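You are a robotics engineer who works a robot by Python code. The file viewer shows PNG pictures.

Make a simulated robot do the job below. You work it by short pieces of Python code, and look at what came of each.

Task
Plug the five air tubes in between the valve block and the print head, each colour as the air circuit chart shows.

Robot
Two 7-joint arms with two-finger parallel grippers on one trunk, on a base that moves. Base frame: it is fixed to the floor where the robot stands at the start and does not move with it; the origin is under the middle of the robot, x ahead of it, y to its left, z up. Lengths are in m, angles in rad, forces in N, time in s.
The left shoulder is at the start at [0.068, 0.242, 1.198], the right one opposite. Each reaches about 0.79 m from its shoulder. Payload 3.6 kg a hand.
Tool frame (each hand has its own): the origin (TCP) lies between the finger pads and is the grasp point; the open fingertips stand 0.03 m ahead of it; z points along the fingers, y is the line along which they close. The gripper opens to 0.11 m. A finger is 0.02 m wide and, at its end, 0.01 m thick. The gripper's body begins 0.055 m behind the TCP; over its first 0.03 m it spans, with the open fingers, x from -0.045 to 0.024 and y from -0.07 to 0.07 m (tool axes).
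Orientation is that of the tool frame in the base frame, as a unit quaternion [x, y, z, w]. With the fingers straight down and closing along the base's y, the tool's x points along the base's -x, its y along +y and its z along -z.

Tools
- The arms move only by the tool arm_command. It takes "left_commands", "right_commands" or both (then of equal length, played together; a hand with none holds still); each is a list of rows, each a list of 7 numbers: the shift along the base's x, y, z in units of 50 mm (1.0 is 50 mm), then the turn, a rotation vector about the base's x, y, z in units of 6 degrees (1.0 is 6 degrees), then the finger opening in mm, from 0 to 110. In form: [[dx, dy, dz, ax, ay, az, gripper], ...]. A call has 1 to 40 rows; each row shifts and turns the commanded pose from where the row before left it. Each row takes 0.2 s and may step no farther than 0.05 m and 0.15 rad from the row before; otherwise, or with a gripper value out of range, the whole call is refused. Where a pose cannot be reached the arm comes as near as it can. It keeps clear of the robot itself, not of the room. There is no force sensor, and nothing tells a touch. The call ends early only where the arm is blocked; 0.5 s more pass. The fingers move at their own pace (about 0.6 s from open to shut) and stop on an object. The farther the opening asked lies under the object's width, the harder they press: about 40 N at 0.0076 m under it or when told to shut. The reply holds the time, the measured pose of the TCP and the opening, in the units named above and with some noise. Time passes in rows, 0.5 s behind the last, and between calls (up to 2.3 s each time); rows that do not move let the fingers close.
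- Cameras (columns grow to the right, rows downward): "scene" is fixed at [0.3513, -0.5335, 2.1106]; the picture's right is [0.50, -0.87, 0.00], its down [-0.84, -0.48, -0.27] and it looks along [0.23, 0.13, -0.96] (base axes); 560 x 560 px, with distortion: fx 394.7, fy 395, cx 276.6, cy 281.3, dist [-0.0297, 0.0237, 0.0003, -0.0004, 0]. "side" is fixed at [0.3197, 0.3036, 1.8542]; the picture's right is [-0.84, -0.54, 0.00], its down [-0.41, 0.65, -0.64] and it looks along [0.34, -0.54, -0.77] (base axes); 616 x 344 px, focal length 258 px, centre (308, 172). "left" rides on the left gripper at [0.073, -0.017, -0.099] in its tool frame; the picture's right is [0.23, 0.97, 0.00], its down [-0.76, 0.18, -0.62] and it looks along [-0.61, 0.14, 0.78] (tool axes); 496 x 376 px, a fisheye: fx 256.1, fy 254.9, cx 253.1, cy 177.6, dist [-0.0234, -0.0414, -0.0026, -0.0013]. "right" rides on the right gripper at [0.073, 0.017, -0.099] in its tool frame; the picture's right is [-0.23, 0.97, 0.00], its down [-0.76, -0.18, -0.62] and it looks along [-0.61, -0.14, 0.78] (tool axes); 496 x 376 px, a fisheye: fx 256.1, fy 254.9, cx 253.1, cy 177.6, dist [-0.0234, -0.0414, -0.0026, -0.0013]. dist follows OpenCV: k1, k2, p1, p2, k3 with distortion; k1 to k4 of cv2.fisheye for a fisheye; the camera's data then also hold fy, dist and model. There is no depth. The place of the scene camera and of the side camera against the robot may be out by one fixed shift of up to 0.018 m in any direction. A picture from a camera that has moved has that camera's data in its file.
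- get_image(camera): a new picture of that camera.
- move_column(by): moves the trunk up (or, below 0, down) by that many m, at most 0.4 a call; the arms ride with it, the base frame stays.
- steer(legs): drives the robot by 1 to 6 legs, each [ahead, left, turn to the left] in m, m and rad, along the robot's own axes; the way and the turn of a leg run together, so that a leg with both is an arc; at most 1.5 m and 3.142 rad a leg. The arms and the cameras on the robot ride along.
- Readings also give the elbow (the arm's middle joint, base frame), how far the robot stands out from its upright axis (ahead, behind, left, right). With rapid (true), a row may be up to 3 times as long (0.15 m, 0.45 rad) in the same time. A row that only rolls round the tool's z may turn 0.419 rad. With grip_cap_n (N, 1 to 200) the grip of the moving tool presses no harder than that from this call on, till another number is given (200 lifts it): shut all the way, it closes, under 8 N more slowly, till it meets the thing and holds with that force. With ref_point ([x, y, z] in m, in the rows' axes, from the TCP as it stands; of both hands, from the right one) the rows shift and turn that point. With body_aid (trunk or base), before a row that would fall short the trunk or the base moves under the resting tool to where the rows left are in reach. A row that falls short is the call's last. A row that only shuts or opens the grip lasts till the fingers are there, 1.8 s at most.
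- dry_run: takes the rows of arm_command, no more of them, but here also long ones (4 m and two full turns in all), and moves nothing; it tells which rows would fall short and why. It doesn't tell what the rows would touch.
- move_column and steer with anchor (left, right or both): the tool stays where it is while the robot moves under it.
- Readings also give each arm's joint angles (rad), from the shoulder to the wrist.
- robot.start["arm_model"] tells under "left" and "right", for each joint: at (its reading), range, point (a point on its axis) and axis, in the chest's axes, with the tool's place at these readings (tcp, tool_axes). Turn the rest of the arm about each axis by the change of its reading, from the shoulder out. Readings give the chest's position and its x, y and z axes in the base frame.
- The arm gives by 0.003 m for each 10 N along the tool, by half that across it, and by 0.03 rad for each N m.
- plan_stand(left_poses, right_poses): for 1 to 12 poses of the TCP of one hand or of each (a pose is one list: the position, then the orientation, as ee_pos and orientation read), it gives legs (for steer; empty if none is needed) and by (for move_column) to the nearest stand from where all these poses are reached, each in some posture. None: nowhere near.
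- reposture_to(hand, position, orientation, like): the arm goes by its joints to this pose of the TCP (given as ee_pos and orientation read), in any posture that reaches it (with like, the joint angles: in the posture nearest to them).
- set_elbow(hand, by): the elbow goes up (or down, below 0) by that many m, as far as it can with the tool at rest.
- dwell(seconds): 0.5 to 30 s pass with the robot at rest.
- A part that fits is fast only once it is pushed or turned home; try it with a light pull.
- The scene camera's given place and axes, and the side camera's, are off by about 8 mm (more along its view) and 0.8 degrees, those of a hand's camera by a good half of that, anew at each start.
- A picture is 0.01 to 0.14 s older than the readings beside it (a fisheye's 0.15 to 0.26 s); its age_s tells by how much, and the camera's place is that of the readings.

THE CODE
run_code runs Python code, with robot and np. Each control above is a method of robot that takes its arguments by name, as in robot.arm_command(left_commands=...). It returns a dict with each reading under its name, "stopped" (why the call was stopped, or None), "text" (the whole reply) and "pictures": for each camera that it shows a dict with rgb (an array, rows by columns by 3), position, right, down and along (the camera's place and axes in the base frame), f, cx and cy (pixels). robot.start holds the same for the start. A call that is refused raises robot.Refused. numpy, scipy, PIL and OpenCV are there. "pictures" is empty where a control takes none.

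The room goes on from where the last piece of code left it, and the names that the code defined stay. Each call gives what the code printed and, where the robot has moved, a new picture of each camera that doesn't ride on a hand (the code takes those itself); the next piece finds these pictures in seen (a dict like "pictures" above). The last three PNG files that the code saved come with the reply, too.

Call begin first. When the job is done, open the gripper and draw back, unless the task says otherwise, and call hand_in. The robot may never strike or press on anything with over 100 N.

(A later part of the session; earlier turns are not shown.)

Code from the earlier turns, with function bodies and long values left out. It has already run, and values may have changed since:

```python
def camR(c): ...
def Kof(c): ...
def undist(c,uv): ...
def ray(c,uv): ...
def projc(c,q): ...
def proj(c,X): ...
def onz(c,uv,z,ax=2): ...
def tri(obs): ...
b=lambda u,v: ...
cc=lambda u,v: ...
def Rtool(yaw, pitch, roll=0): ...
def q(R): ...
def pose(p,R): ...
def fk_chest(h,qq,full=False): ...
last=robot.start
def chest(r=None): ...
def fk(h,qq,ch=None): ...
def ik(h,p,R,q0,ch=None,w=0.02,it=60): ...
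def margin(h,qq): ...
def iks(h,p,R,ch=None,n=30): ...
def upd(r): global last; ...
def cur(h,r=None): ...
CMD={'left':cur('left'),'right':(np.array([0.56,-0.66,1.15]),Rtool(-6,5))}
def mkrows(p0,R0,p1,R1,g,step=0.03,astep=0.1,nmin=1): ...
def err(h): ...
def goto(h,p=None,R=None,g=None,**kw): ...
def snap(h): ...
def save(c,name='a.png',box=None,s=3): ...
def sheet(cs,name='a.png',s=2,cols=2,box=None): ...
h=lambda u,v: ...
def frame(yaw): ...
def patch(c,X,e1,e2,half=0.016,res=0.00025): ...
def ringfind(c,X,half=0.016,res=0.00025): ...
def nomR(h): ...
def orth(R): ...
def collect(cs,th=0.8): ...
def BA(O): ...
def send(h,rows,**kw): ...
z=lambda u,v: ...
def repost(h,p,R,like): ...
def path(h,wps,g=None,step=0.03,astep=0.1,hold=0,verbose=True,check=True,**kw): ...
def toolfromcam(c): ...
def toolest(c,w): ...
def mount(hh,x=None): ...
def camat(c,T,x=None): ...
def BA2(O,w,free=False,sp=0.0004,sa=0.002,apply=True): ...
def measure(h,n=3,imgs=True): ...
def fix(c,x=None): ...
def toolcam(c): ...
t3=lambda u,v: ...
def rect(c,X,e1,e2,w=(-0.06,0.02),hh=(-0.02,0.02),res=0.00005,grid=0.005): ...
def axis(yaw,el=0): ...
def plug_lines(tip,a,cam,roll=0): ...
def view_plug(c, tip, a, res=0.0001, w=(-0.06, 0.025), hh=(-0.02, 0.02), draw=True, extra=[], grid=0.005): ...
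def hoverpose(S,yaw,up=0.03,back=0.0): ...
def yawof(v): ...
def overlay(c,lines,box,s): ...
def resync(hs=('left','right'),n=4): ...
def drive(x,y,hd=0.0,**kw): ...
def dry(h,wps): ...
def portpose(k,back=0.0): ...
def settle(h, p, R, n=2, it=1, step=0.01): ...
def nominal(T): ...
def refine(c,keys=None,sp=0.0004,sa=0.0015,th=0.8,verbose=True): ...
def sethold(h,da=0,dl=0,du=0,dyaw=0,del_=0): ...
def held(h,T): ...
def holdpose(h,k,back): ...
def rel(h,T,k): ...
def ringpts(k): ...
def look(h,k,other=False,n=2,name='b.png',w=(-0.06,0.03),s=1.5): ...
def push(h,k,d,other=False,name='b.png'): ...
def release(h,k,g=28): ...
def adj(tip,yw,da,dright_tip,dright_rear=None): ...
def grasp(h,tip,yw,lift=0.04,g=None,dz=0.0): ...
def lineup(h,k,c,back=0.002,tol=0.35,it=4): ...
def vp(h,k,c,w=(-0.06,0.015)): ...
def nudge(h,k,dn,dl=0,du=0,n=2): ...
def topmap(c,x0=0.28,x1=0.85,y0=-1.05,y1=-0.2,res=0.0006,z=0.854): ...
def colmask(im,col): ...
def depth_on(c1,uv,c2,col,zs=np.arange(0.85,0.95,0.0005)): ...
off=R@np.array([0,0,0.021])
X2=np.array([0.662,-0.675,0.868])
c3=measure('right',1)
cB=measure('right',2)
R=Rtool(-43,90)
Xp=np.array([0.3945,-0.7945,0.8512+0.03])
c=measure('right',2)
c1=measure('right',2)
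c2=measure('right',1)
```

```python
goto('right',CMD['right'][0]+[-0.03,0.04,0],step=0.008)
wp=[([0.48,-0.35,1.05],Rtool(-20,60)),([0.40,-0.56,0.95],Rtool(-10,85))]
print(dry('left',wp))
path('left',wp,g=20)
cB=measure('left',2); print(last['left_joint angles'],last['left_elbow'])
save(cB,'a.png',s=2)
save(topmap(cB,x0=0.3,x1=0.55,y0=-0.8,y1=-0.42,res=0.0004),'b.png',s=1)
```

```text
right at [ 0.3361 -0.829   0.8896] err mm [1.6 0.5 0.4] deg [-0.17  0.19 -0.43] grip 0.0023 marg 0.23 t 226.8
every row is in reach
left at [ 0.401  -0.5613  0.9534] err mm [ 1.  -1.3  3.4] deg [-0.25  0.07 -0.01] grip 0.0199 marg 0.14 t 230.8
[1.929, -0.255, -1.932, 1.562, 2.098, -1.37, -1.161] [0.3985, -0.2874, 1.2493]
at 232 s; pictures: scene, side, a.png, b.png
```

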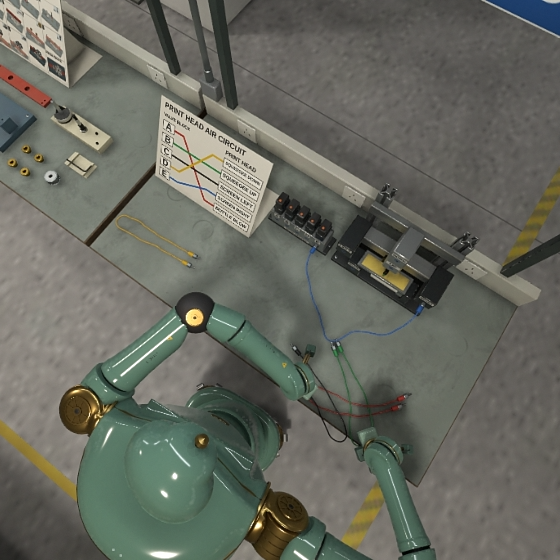

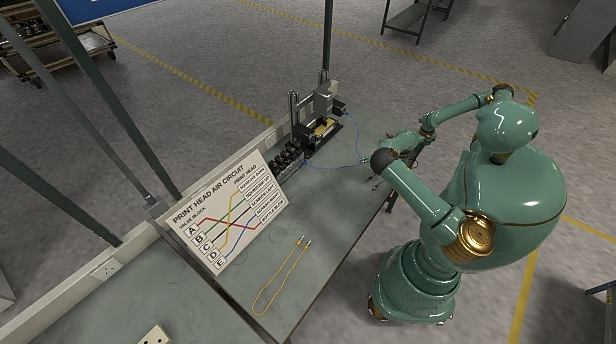

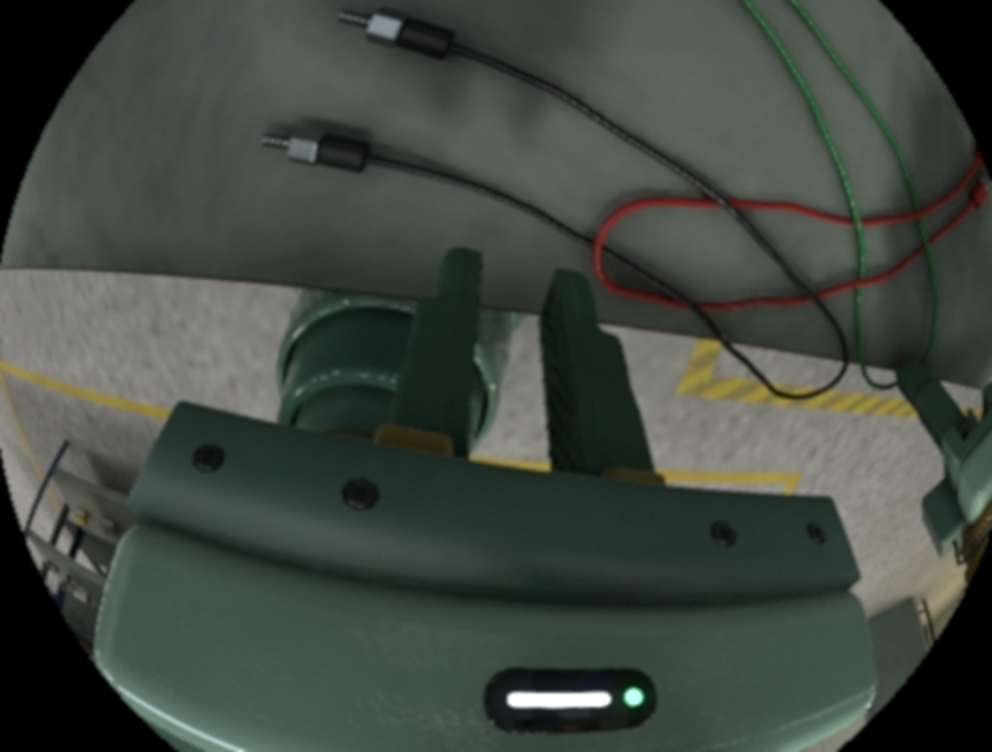

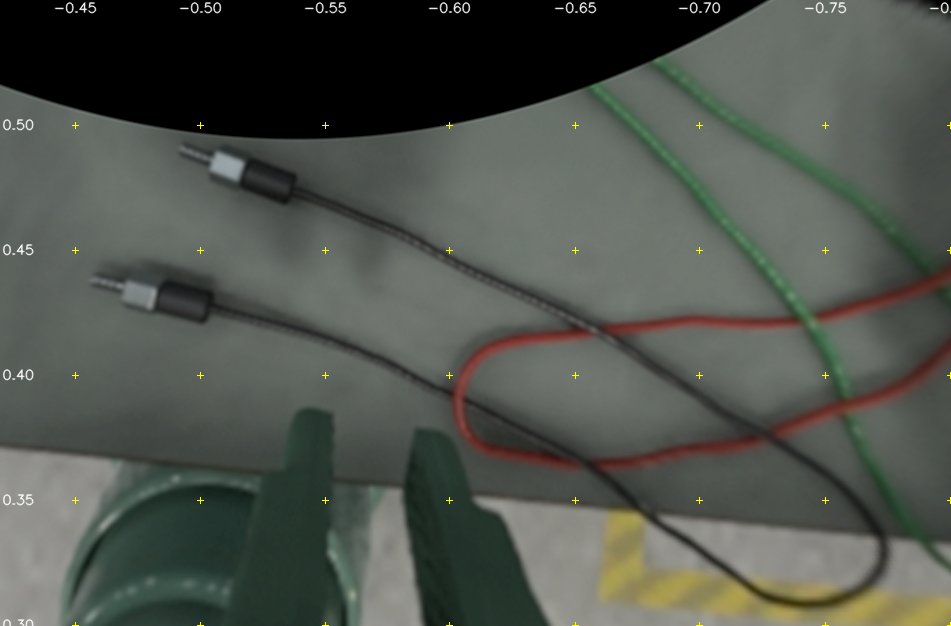

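```python
CMD['left']=cB['T']
RL=Rtool(-75,90); XL=np.array([0.4125,-0.6195,0.8517+0.03])
wp=[(XL+[0,0,0.03],RL),(XL,RL),(XL+[0.03,0.2,0.04],RL)]
print(dry('left',wp))
goto('left',XL+[0,0,0.02],RL,g=13,step=0.02)
c=measure('left',2); CMD['left']=c['T']; print(last['left_joint angles'])
for uv in [h(625,208),h(650,202),h(600,245)]: print(depth_on(cB,uv,c,'red',np.arange(0.845,0.88,0.0003)))
fl=lambda p,R,g,z=0.03:[(np.array([p+R@np.array([x,s*y,z]) for x,y in [(-.01,g/2),(.01,g/2),(.01,g/2+.01),(-.01,g/2+.01),(-.01,g/2)]]),(255,255,0)) for s in (1,-1)]
save(overlay(c,fl(XL,RL,0.013),(130,40,380,250),5),'a.png',s=1)
```

```text
every row is in reach
left at [ 0.4125 -0.618   0.8999] err mm [ 0.   1.5 -1.8] deg [ 0.25 -0.05  0.11] grip 0.0128 marg -0.01 t 234.7
[1.513, -0.414, -1.738, 1.108, 1.965, -1.702, -2.381]
(array([ 0.4116, -0.6108,  0.8609]), np.float64(3.9042115505215627))
(array([ 0.4112, -0.6264,  0.8456]), np.float64(-0.4277214371080337))
(array([ 0.3945, -0.6022,  0.8618]), np.float64(6.720489081171937))
at 236 s; pictures: scene, side, a.png
```

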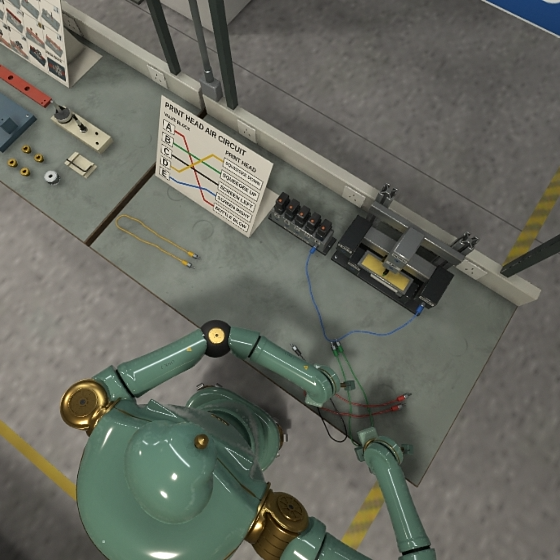

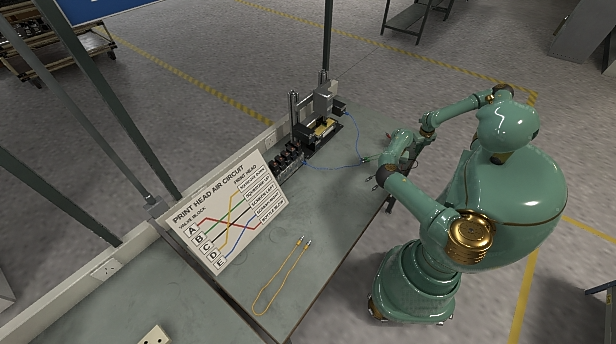

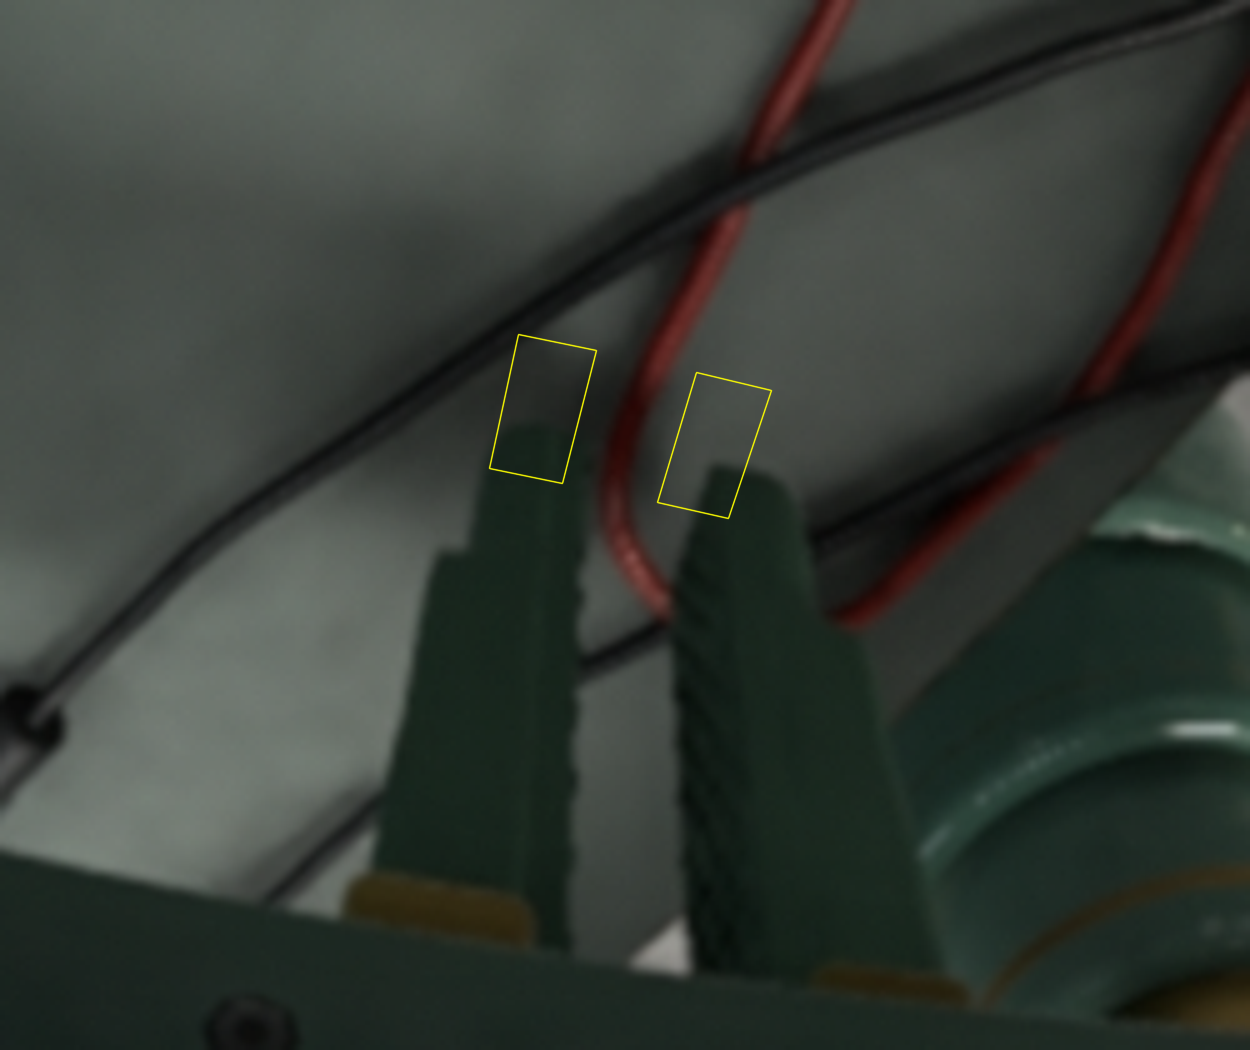

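```python
XL=XL+[-0.001,0.002,0]
goto('left',XL+[0,0,0.0003],RL,step=0.005)
c1=measure('left',2); print((c1['T'][0]-XL)*1000)
goto('left',g=1,hold=2,check=False)
goto('left',XL+[0,0,0.025],step=0.008)
c2=measure('left',1)
sheet([c1,c2],s=2)
def smap(name='b.png',**kw):
    k=dict(x1=0.8,y1=-0.15,res=0.0007); k.update(kw)
    c=dict(robot.get_image(camera='scene')['pictures']['scene']); c['position']=c['position']-np.array([0.0075,-0.0055,0])
    save(topmap(c,**k),name,s=1); return c
```

```text
left at [ 0.4109 -0.6175  0.8821] err mm [-0.6  0.   0.1] deg [-0.02  0.16 -0.21] grip 0.0128 marg -0.01 t 236.9
[-1.0165 -0.3358  0.5168]
left at [ 0.4114 -0.617   0.8823] err mm [-0.1  0.5  0.3] deg [-0.02  0.16 -0.21] grip 0.0022 marg -0.01 t 238.8
left at [ 0.4115 -0.6172  0.9063] err mm [ 0.   0.3 -0.4] deg [-0.02  0.16 -0.21] grip 0.0022 marg -0.0 t 240.1
at 241 s; pictures: scene, side, a.png
```

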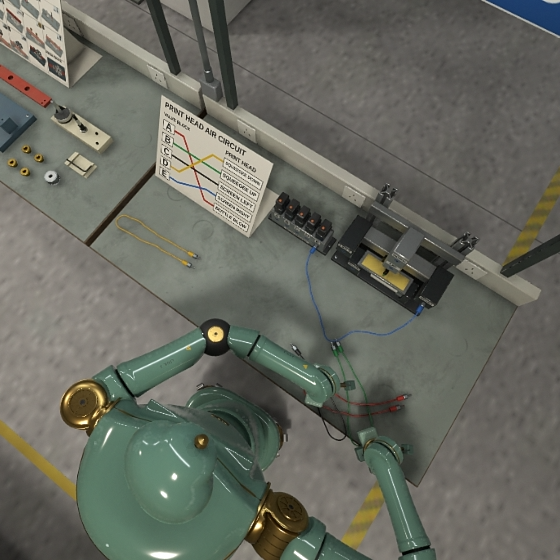

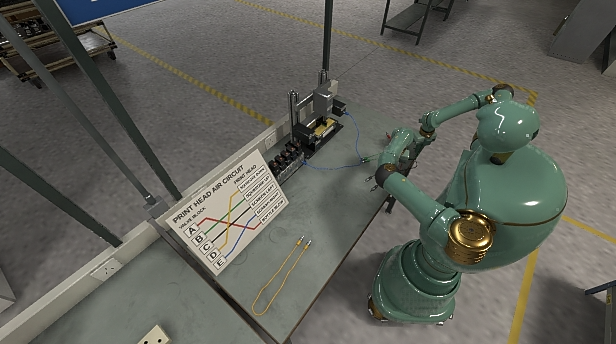

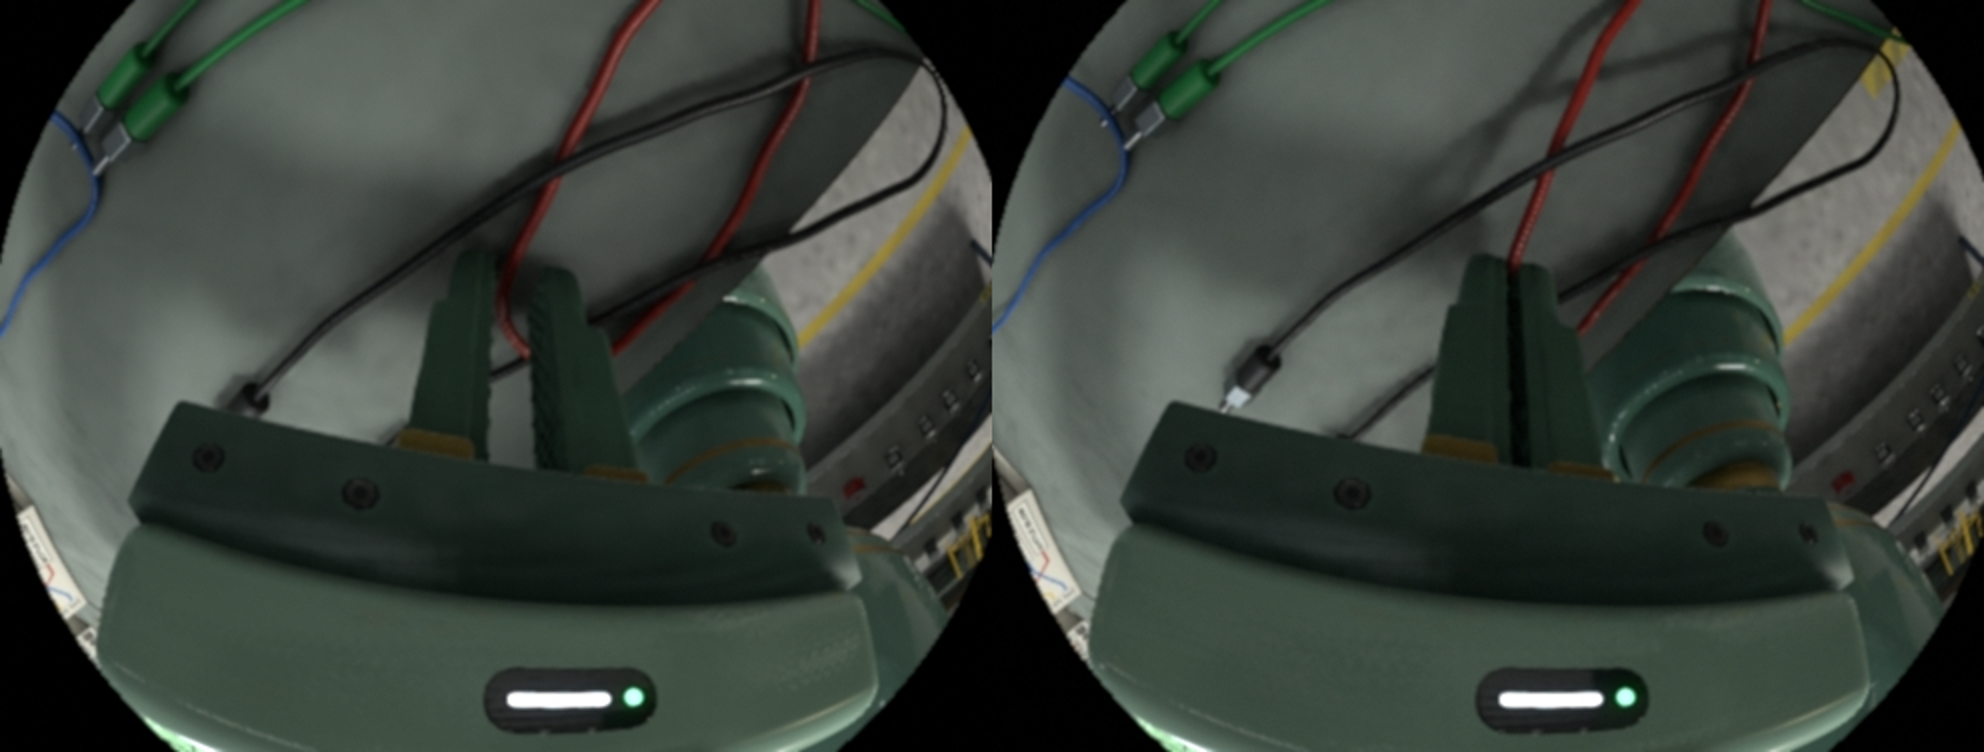

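```python
p=CMD['right'][0]
goto('right',[0.385,-0.95,0.92],step=0.008)
c1=measure('right',1); save(c1,'a.png',s=2); smap();
```

```text
right at [ 0.3863 -0.9486  0.922 ] err mm [1.3 1.4 2. ] deg [-0.17  0.19 -0.43] grip 0.0023 marg 0.65 t 244.5
at 245 s; pictures: scene, side, a.png, b.png
```

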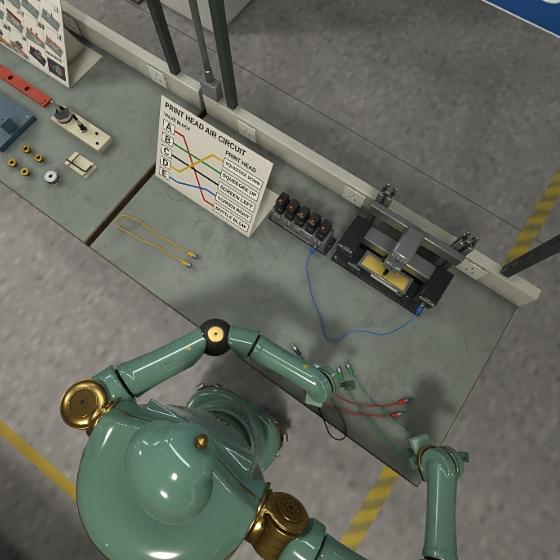

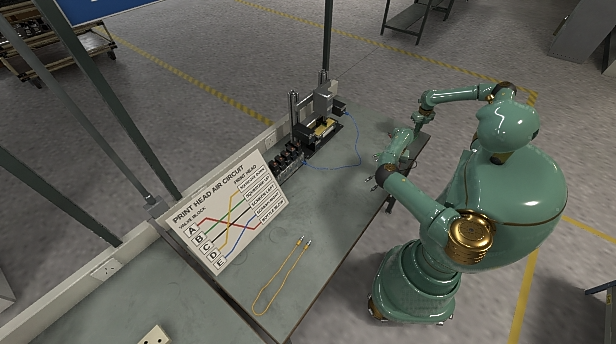

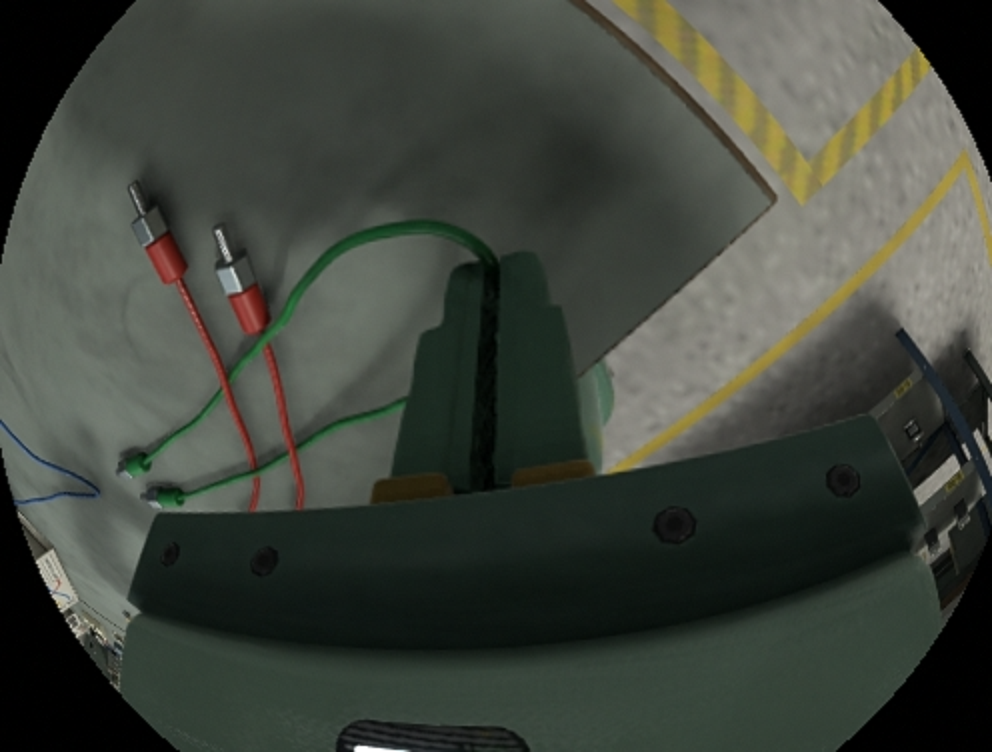

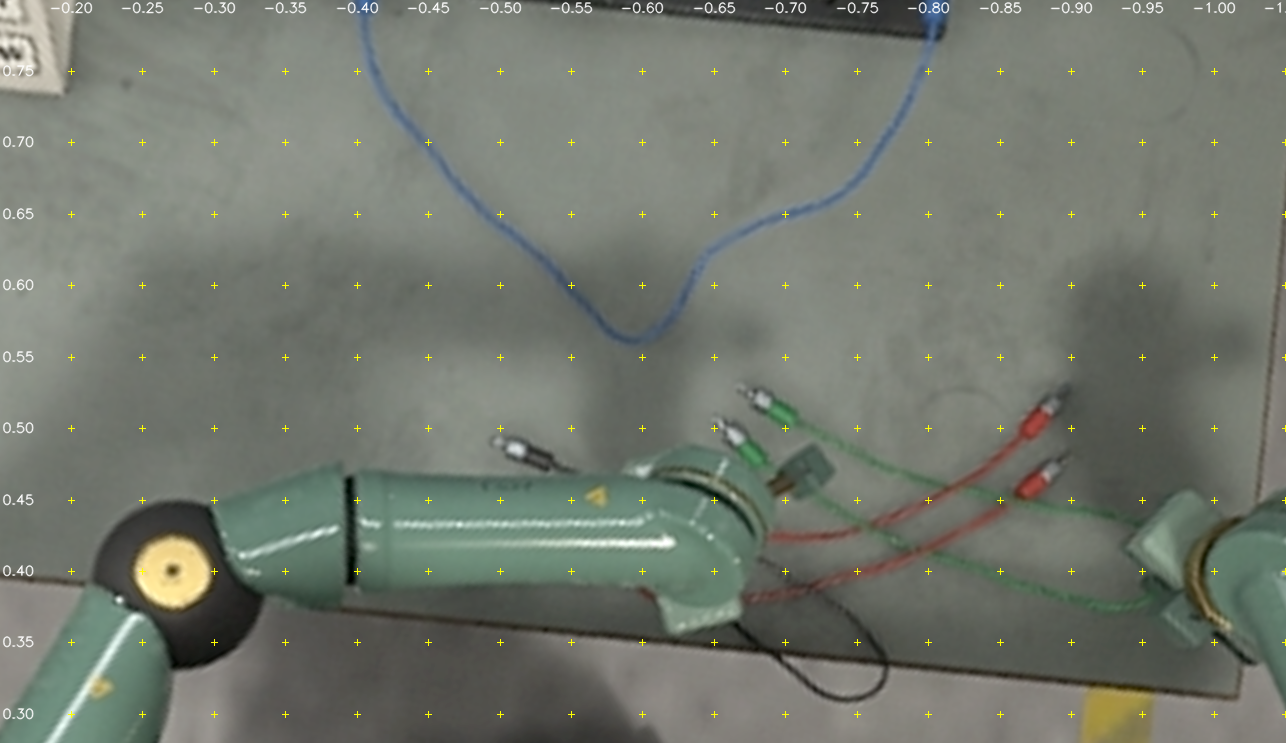

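```python
goto('right',[0.42,-0.96,0.96],step=0.008)
goto('left',[0.44,-0.52,0.912],step=0.008)
c1=measure('right',1); c2=measure('left',1); sheet([c2,c1],s=2); smap();
```

```text
right at [ 0.4213 -0.9593  0.961 ] err mm [1.3 0.7 1. ] deg [-0.17  0.19 -0.43] grip 0.0023 marg 0.77 t 246.7
left at [ 0.4411 -0.5184  0.9119] err mm [ 1.1  1.6 -0.1] deg [-0.11  0.23 -0.21] grip 0.0023 marg 0.33 t 249.7
at 251 s; pictures: scene, side, a.png, b.png
```

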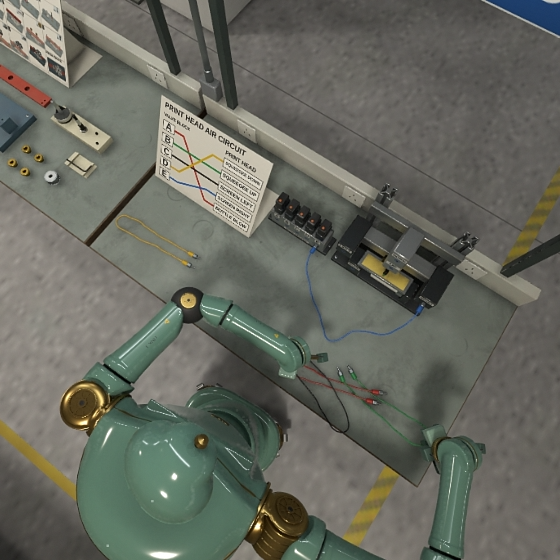

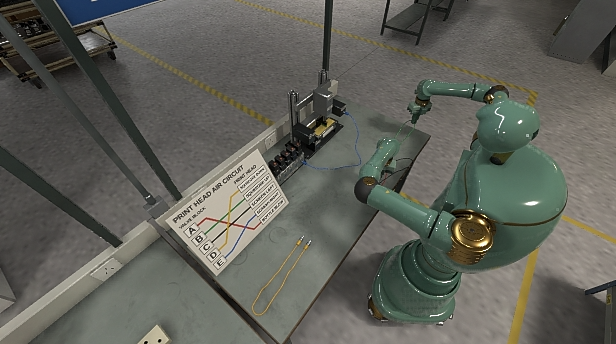

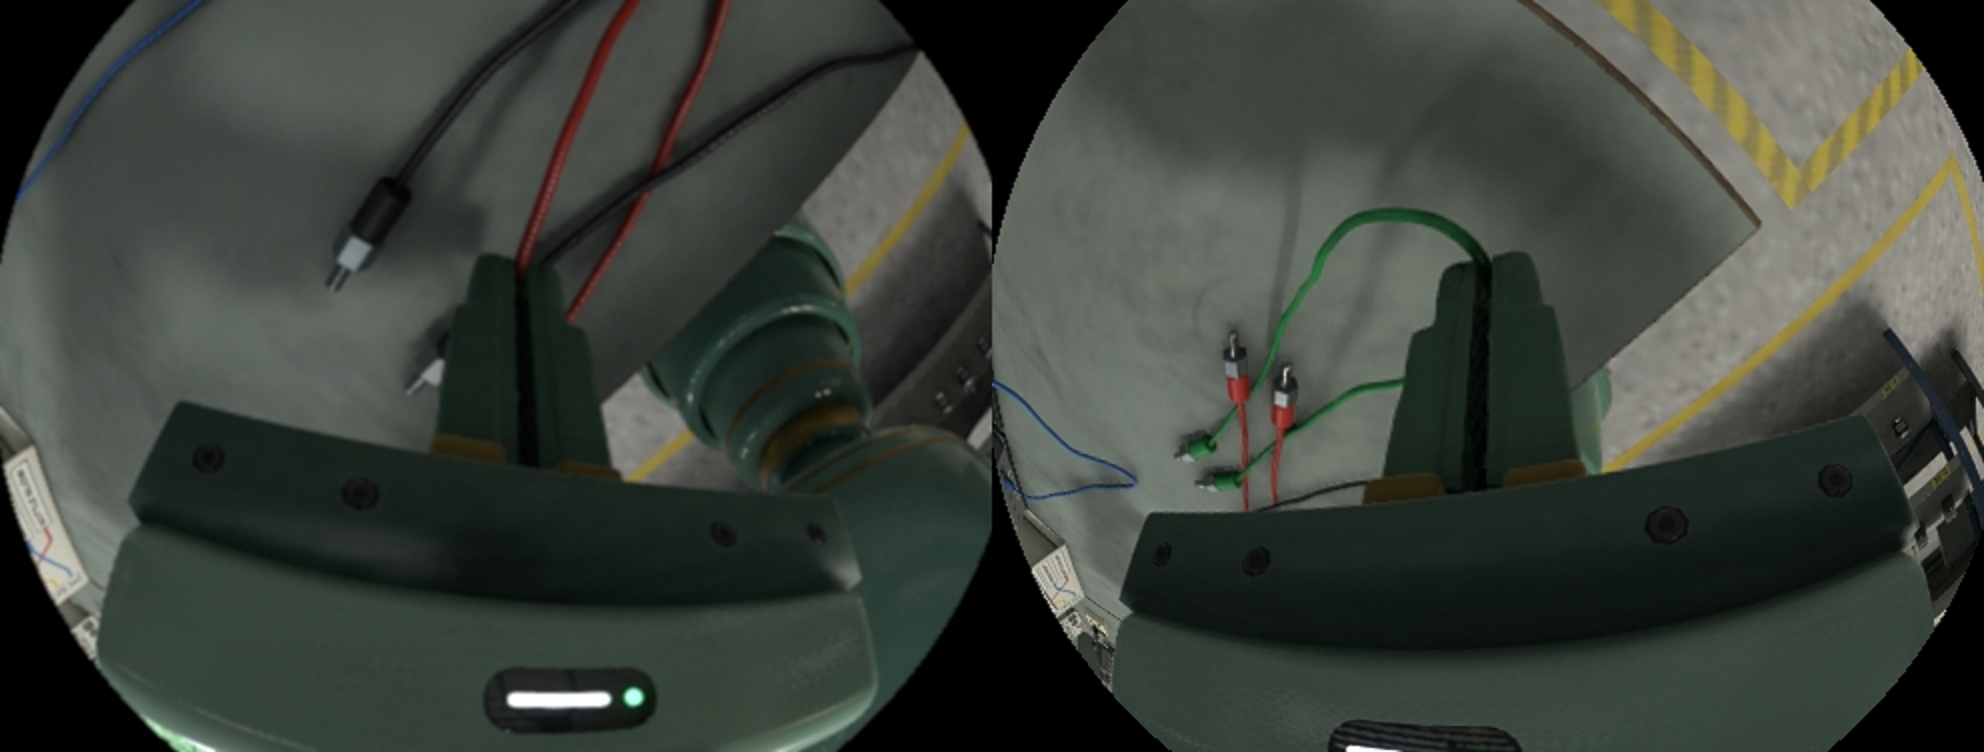

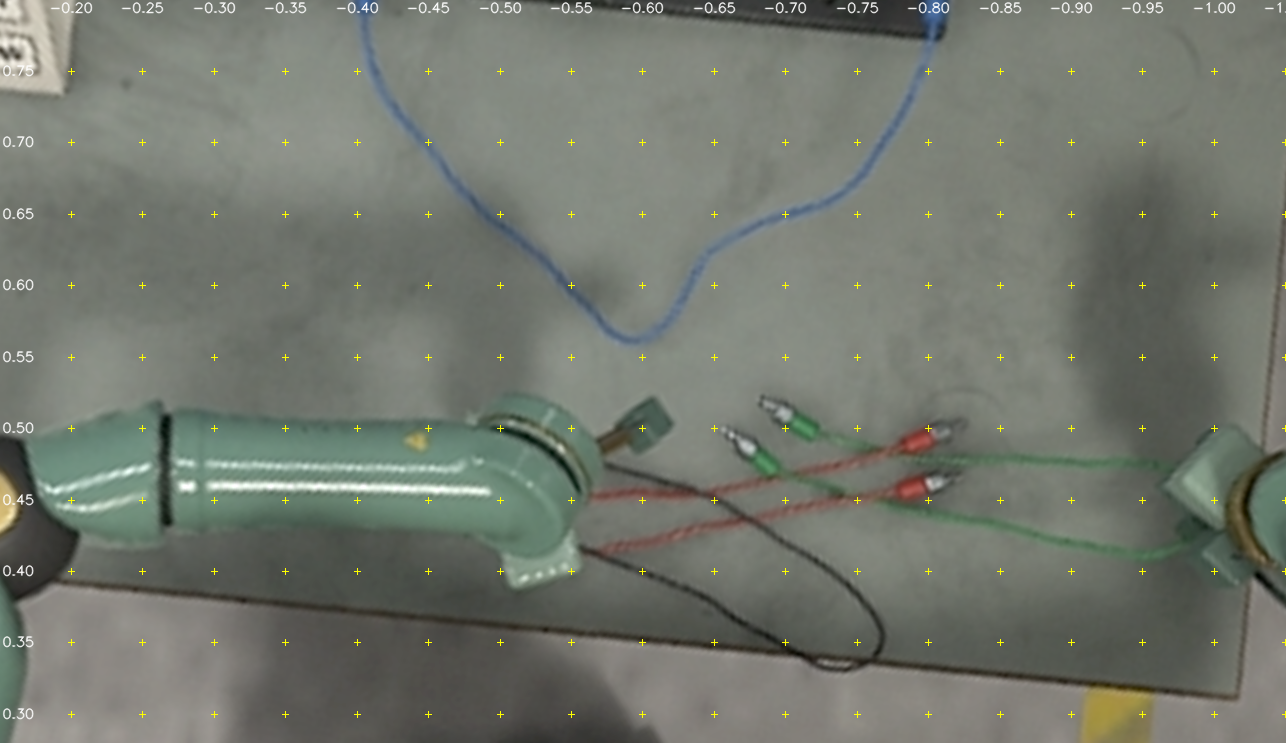

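```python
goto('right',[0.51,-0.97,0.95],step=0.008)
goto('left',[0.46,-0.445,0.915],step=0.008)
c1=measure('right',1); c2=measure('left',1); sheet([c2,c1],s=2); smap();
```

```text
right at [ 0.5105 -0.9681  0.9503] err mm [0.5 1.9 0.3] deg [-0.02  0.26 -0.18] grip 0.0023 marg 0.79 t 254.2
left at [ 0.462  -0.4447  0.9148] err mm [ 2.   0.3 -0.2] deg [-0.11  0.23 -0.21] grip 0.0023 marg 0.57 t 256.6
at 258 s; pictures: scene, side, a.png, b.png
```

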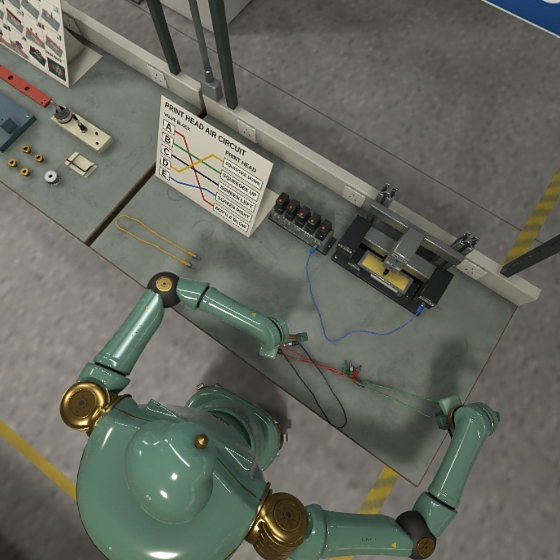

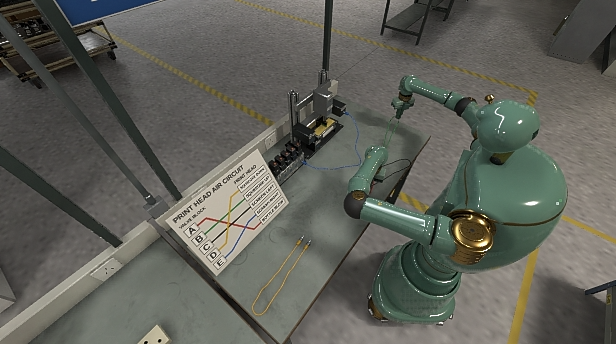

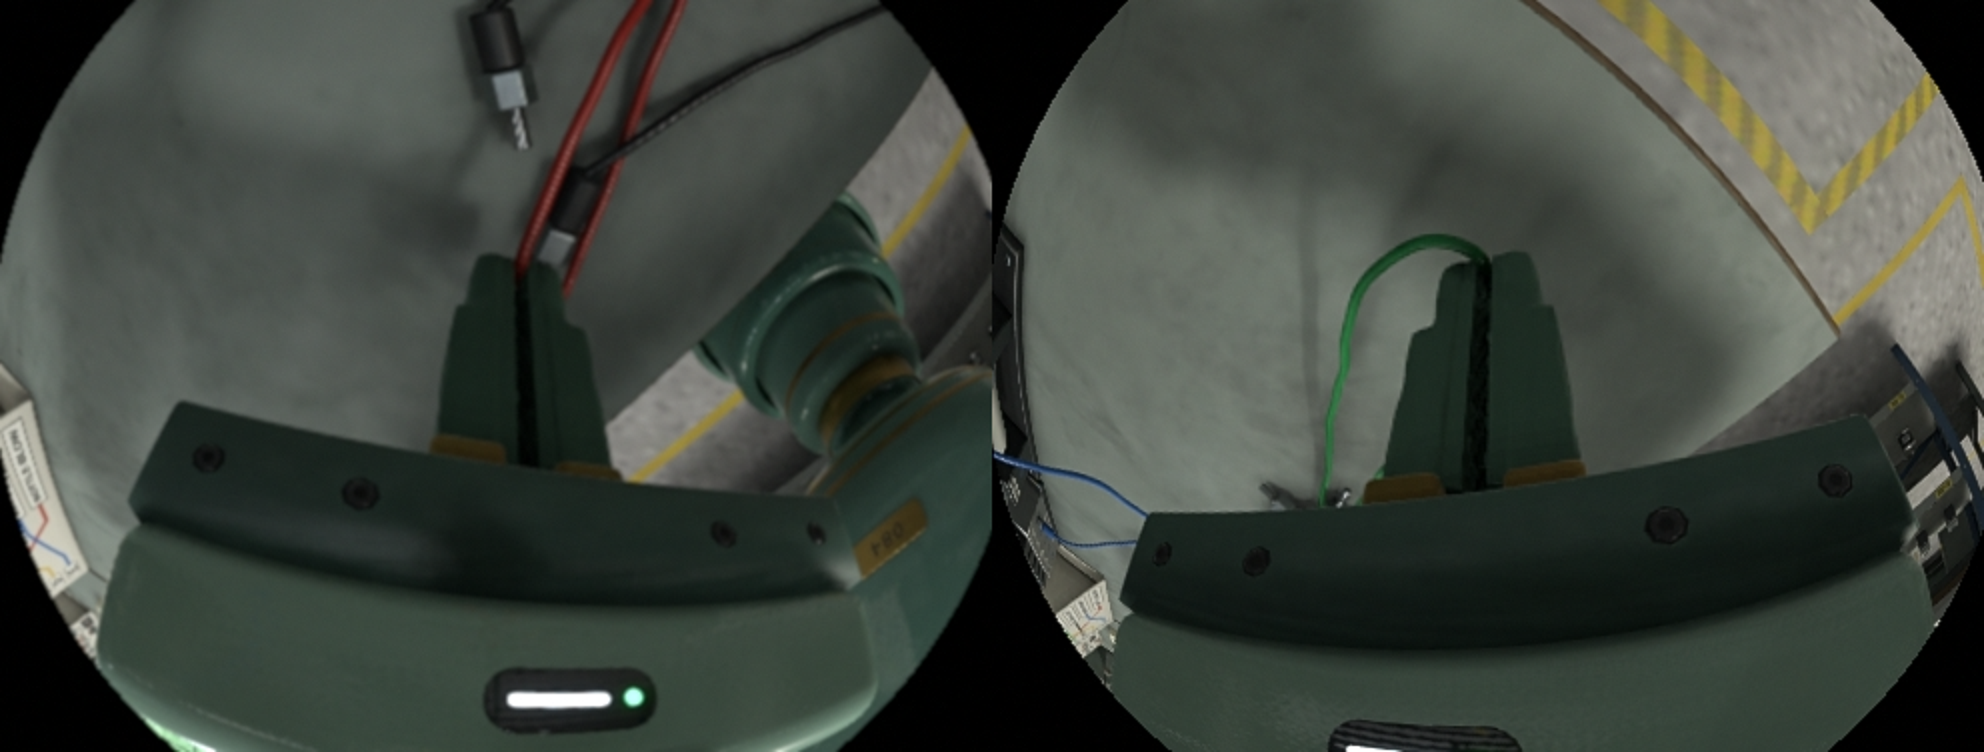

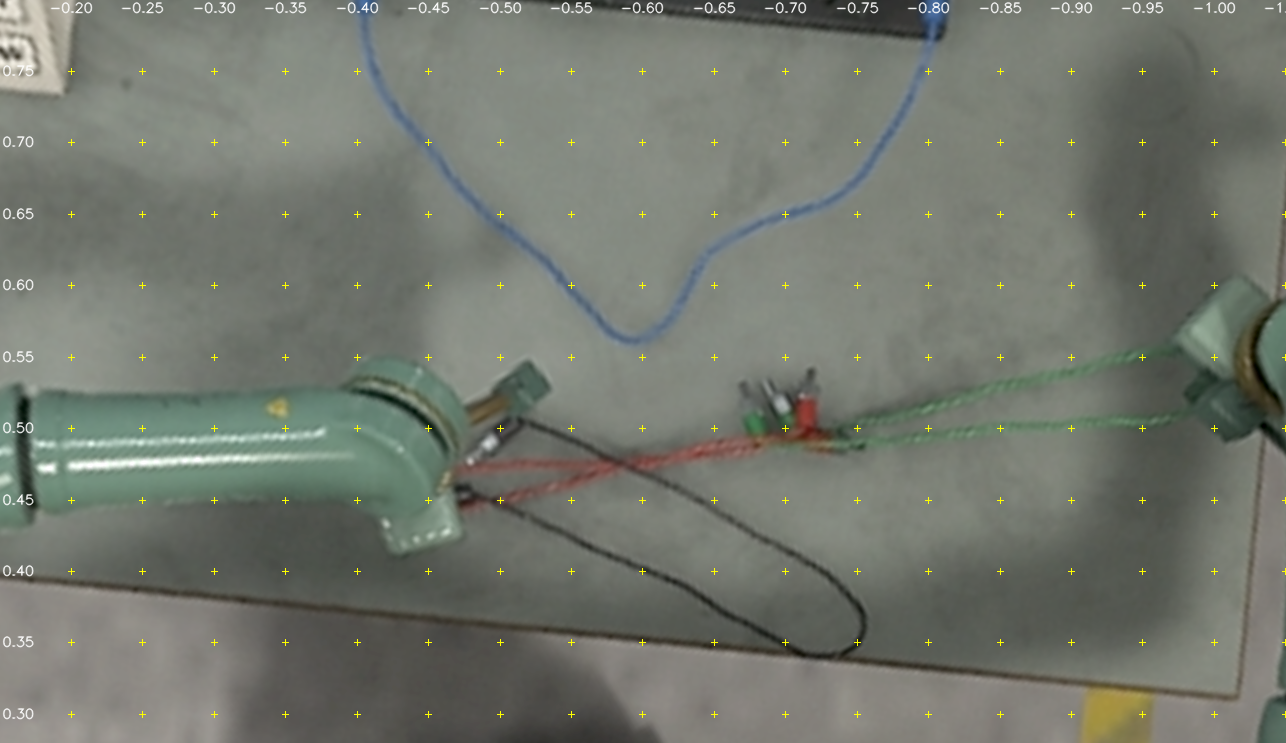

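```python
goto('right',[0.50,-0.93,0.945],Rtool(0,90),step=0.008,astep=0.08)
c1=measure('right',2); save(c1,'a.png',s=2); 
c=smap(x0=0.35,x1=0.62,y0=-0.95,y1=-0.4,res=0.0004)
save(view_plug(c1,np.array([0.49,-0.71,0.865]),np.array([0,1.,0]),res=0.0002,w=(-0.12,0.12),hh=(-0.07,0.07),draw=False,grid=0),'c.png',s=1)
```

```text
right at [ 0.4997 -0.9289  0.9447] err mm [-0.3  1.1 -0.3] deg [-0.11  0.   -0.23] grip 0.0023 marg 0.74 t 260.0
at 261 s; pictures: scene, side, a.png, b.png, c.png
```

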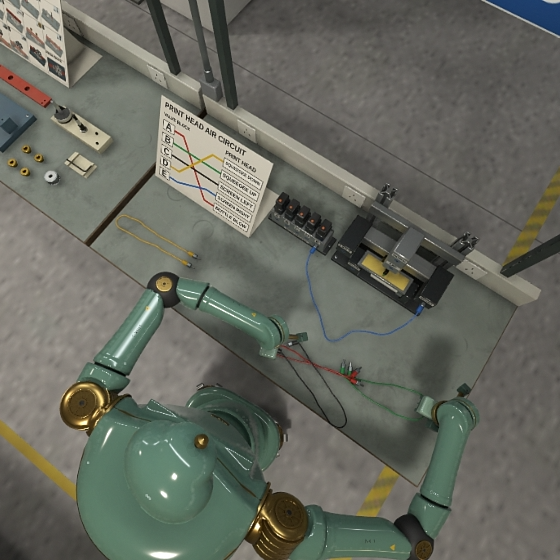

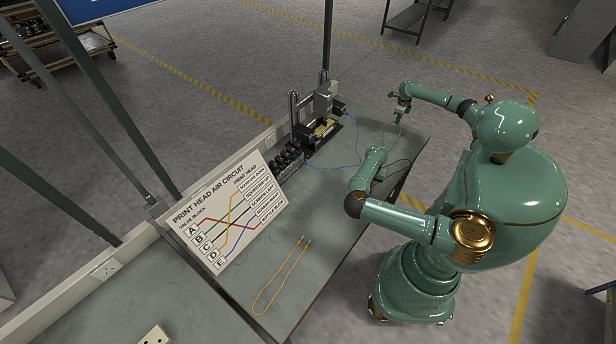

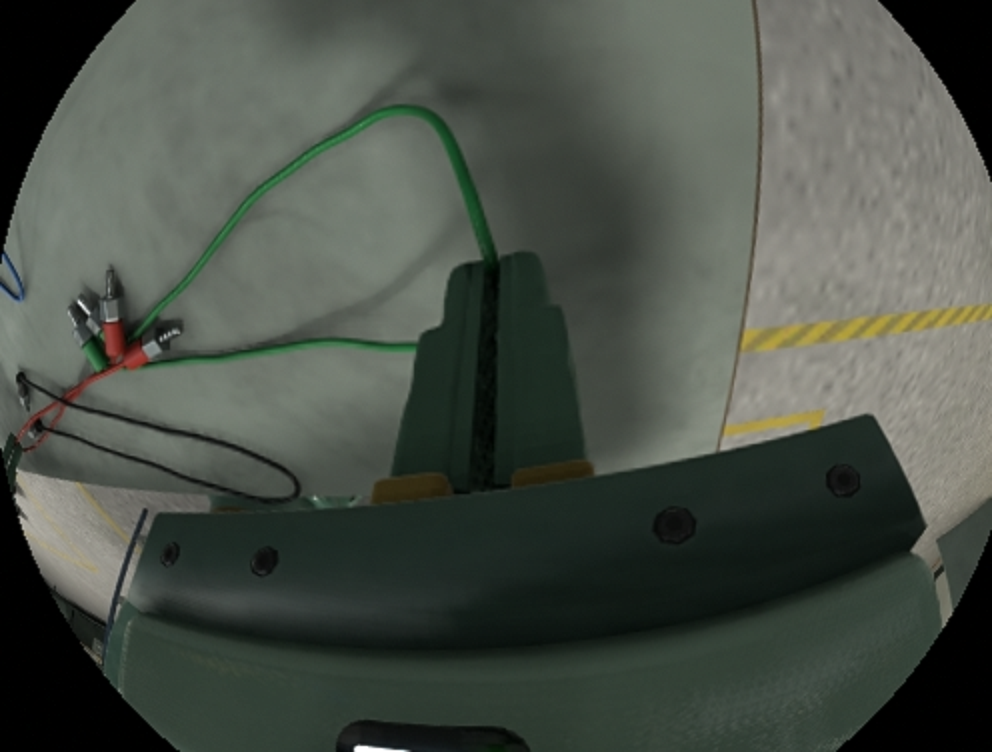

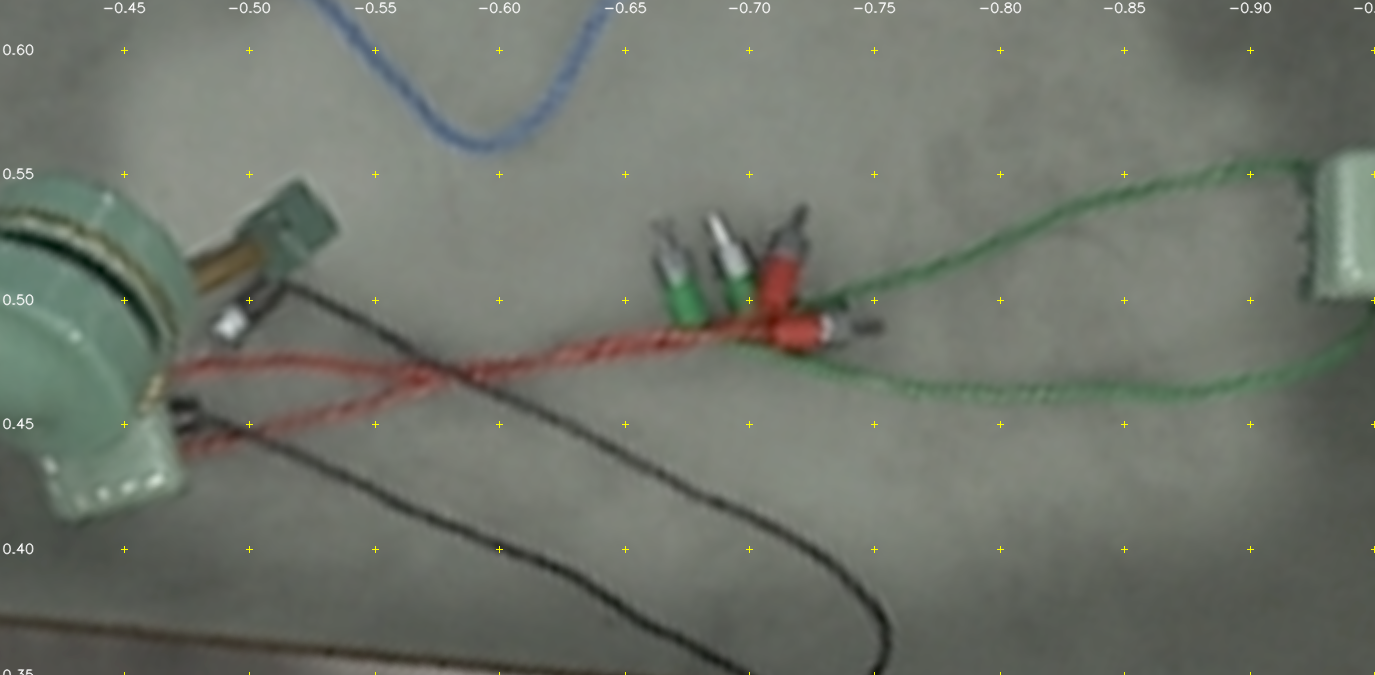

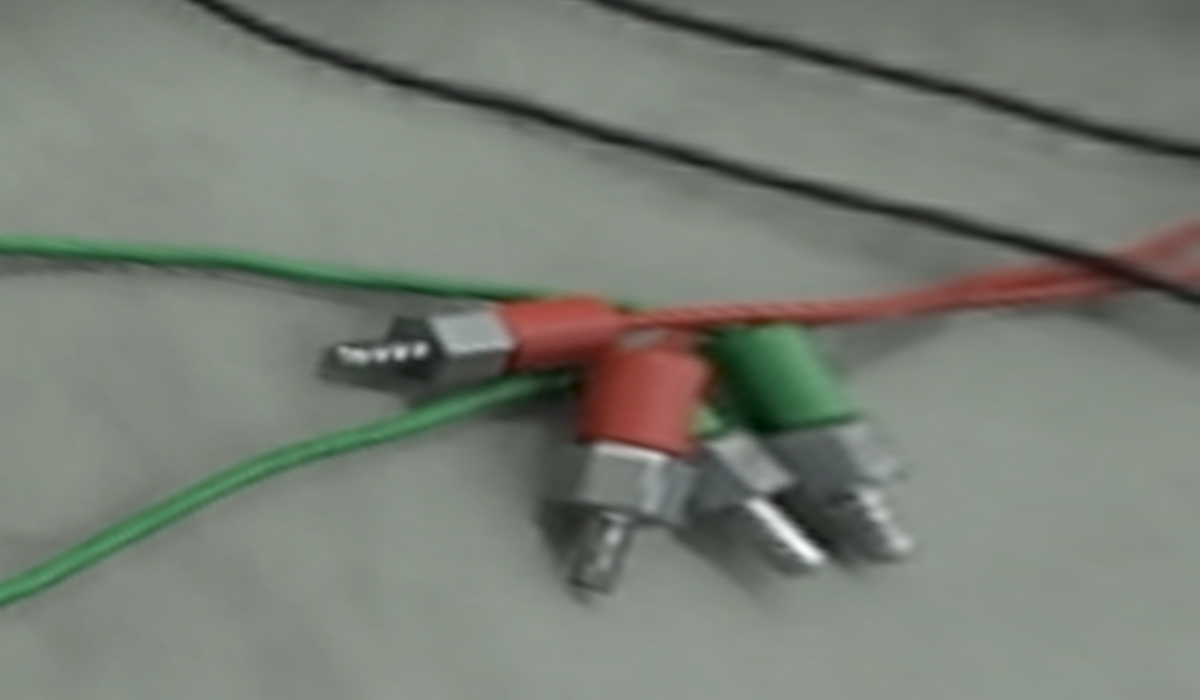

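```python
path('right',[([0.50,-0.90,1.02],None),([0.50,-0.82,1.10],None),([0.50,-0.78,1.145],None)],step=0.012)
c1=measure('right',1); save(c1,'a.png',s=2)
c=smap(x0=0.35,x1=0.62,y0=-0.95,y1=-0.4,res=0.0005)
save(robot.get_image(camera='side')['pictures']['side'],'c.png',box=(330,60,470,200),s=7)
```

```text
right at [ 0.5008 -0.7785  1.1458] err mm [0.8 1.5 0.8] deg [ 0.    0.   -0.34] grip 0.0023 marg 0.18 t 266.2
at 267 s; pictures: scene, side, a.png, b.png, c.png
```

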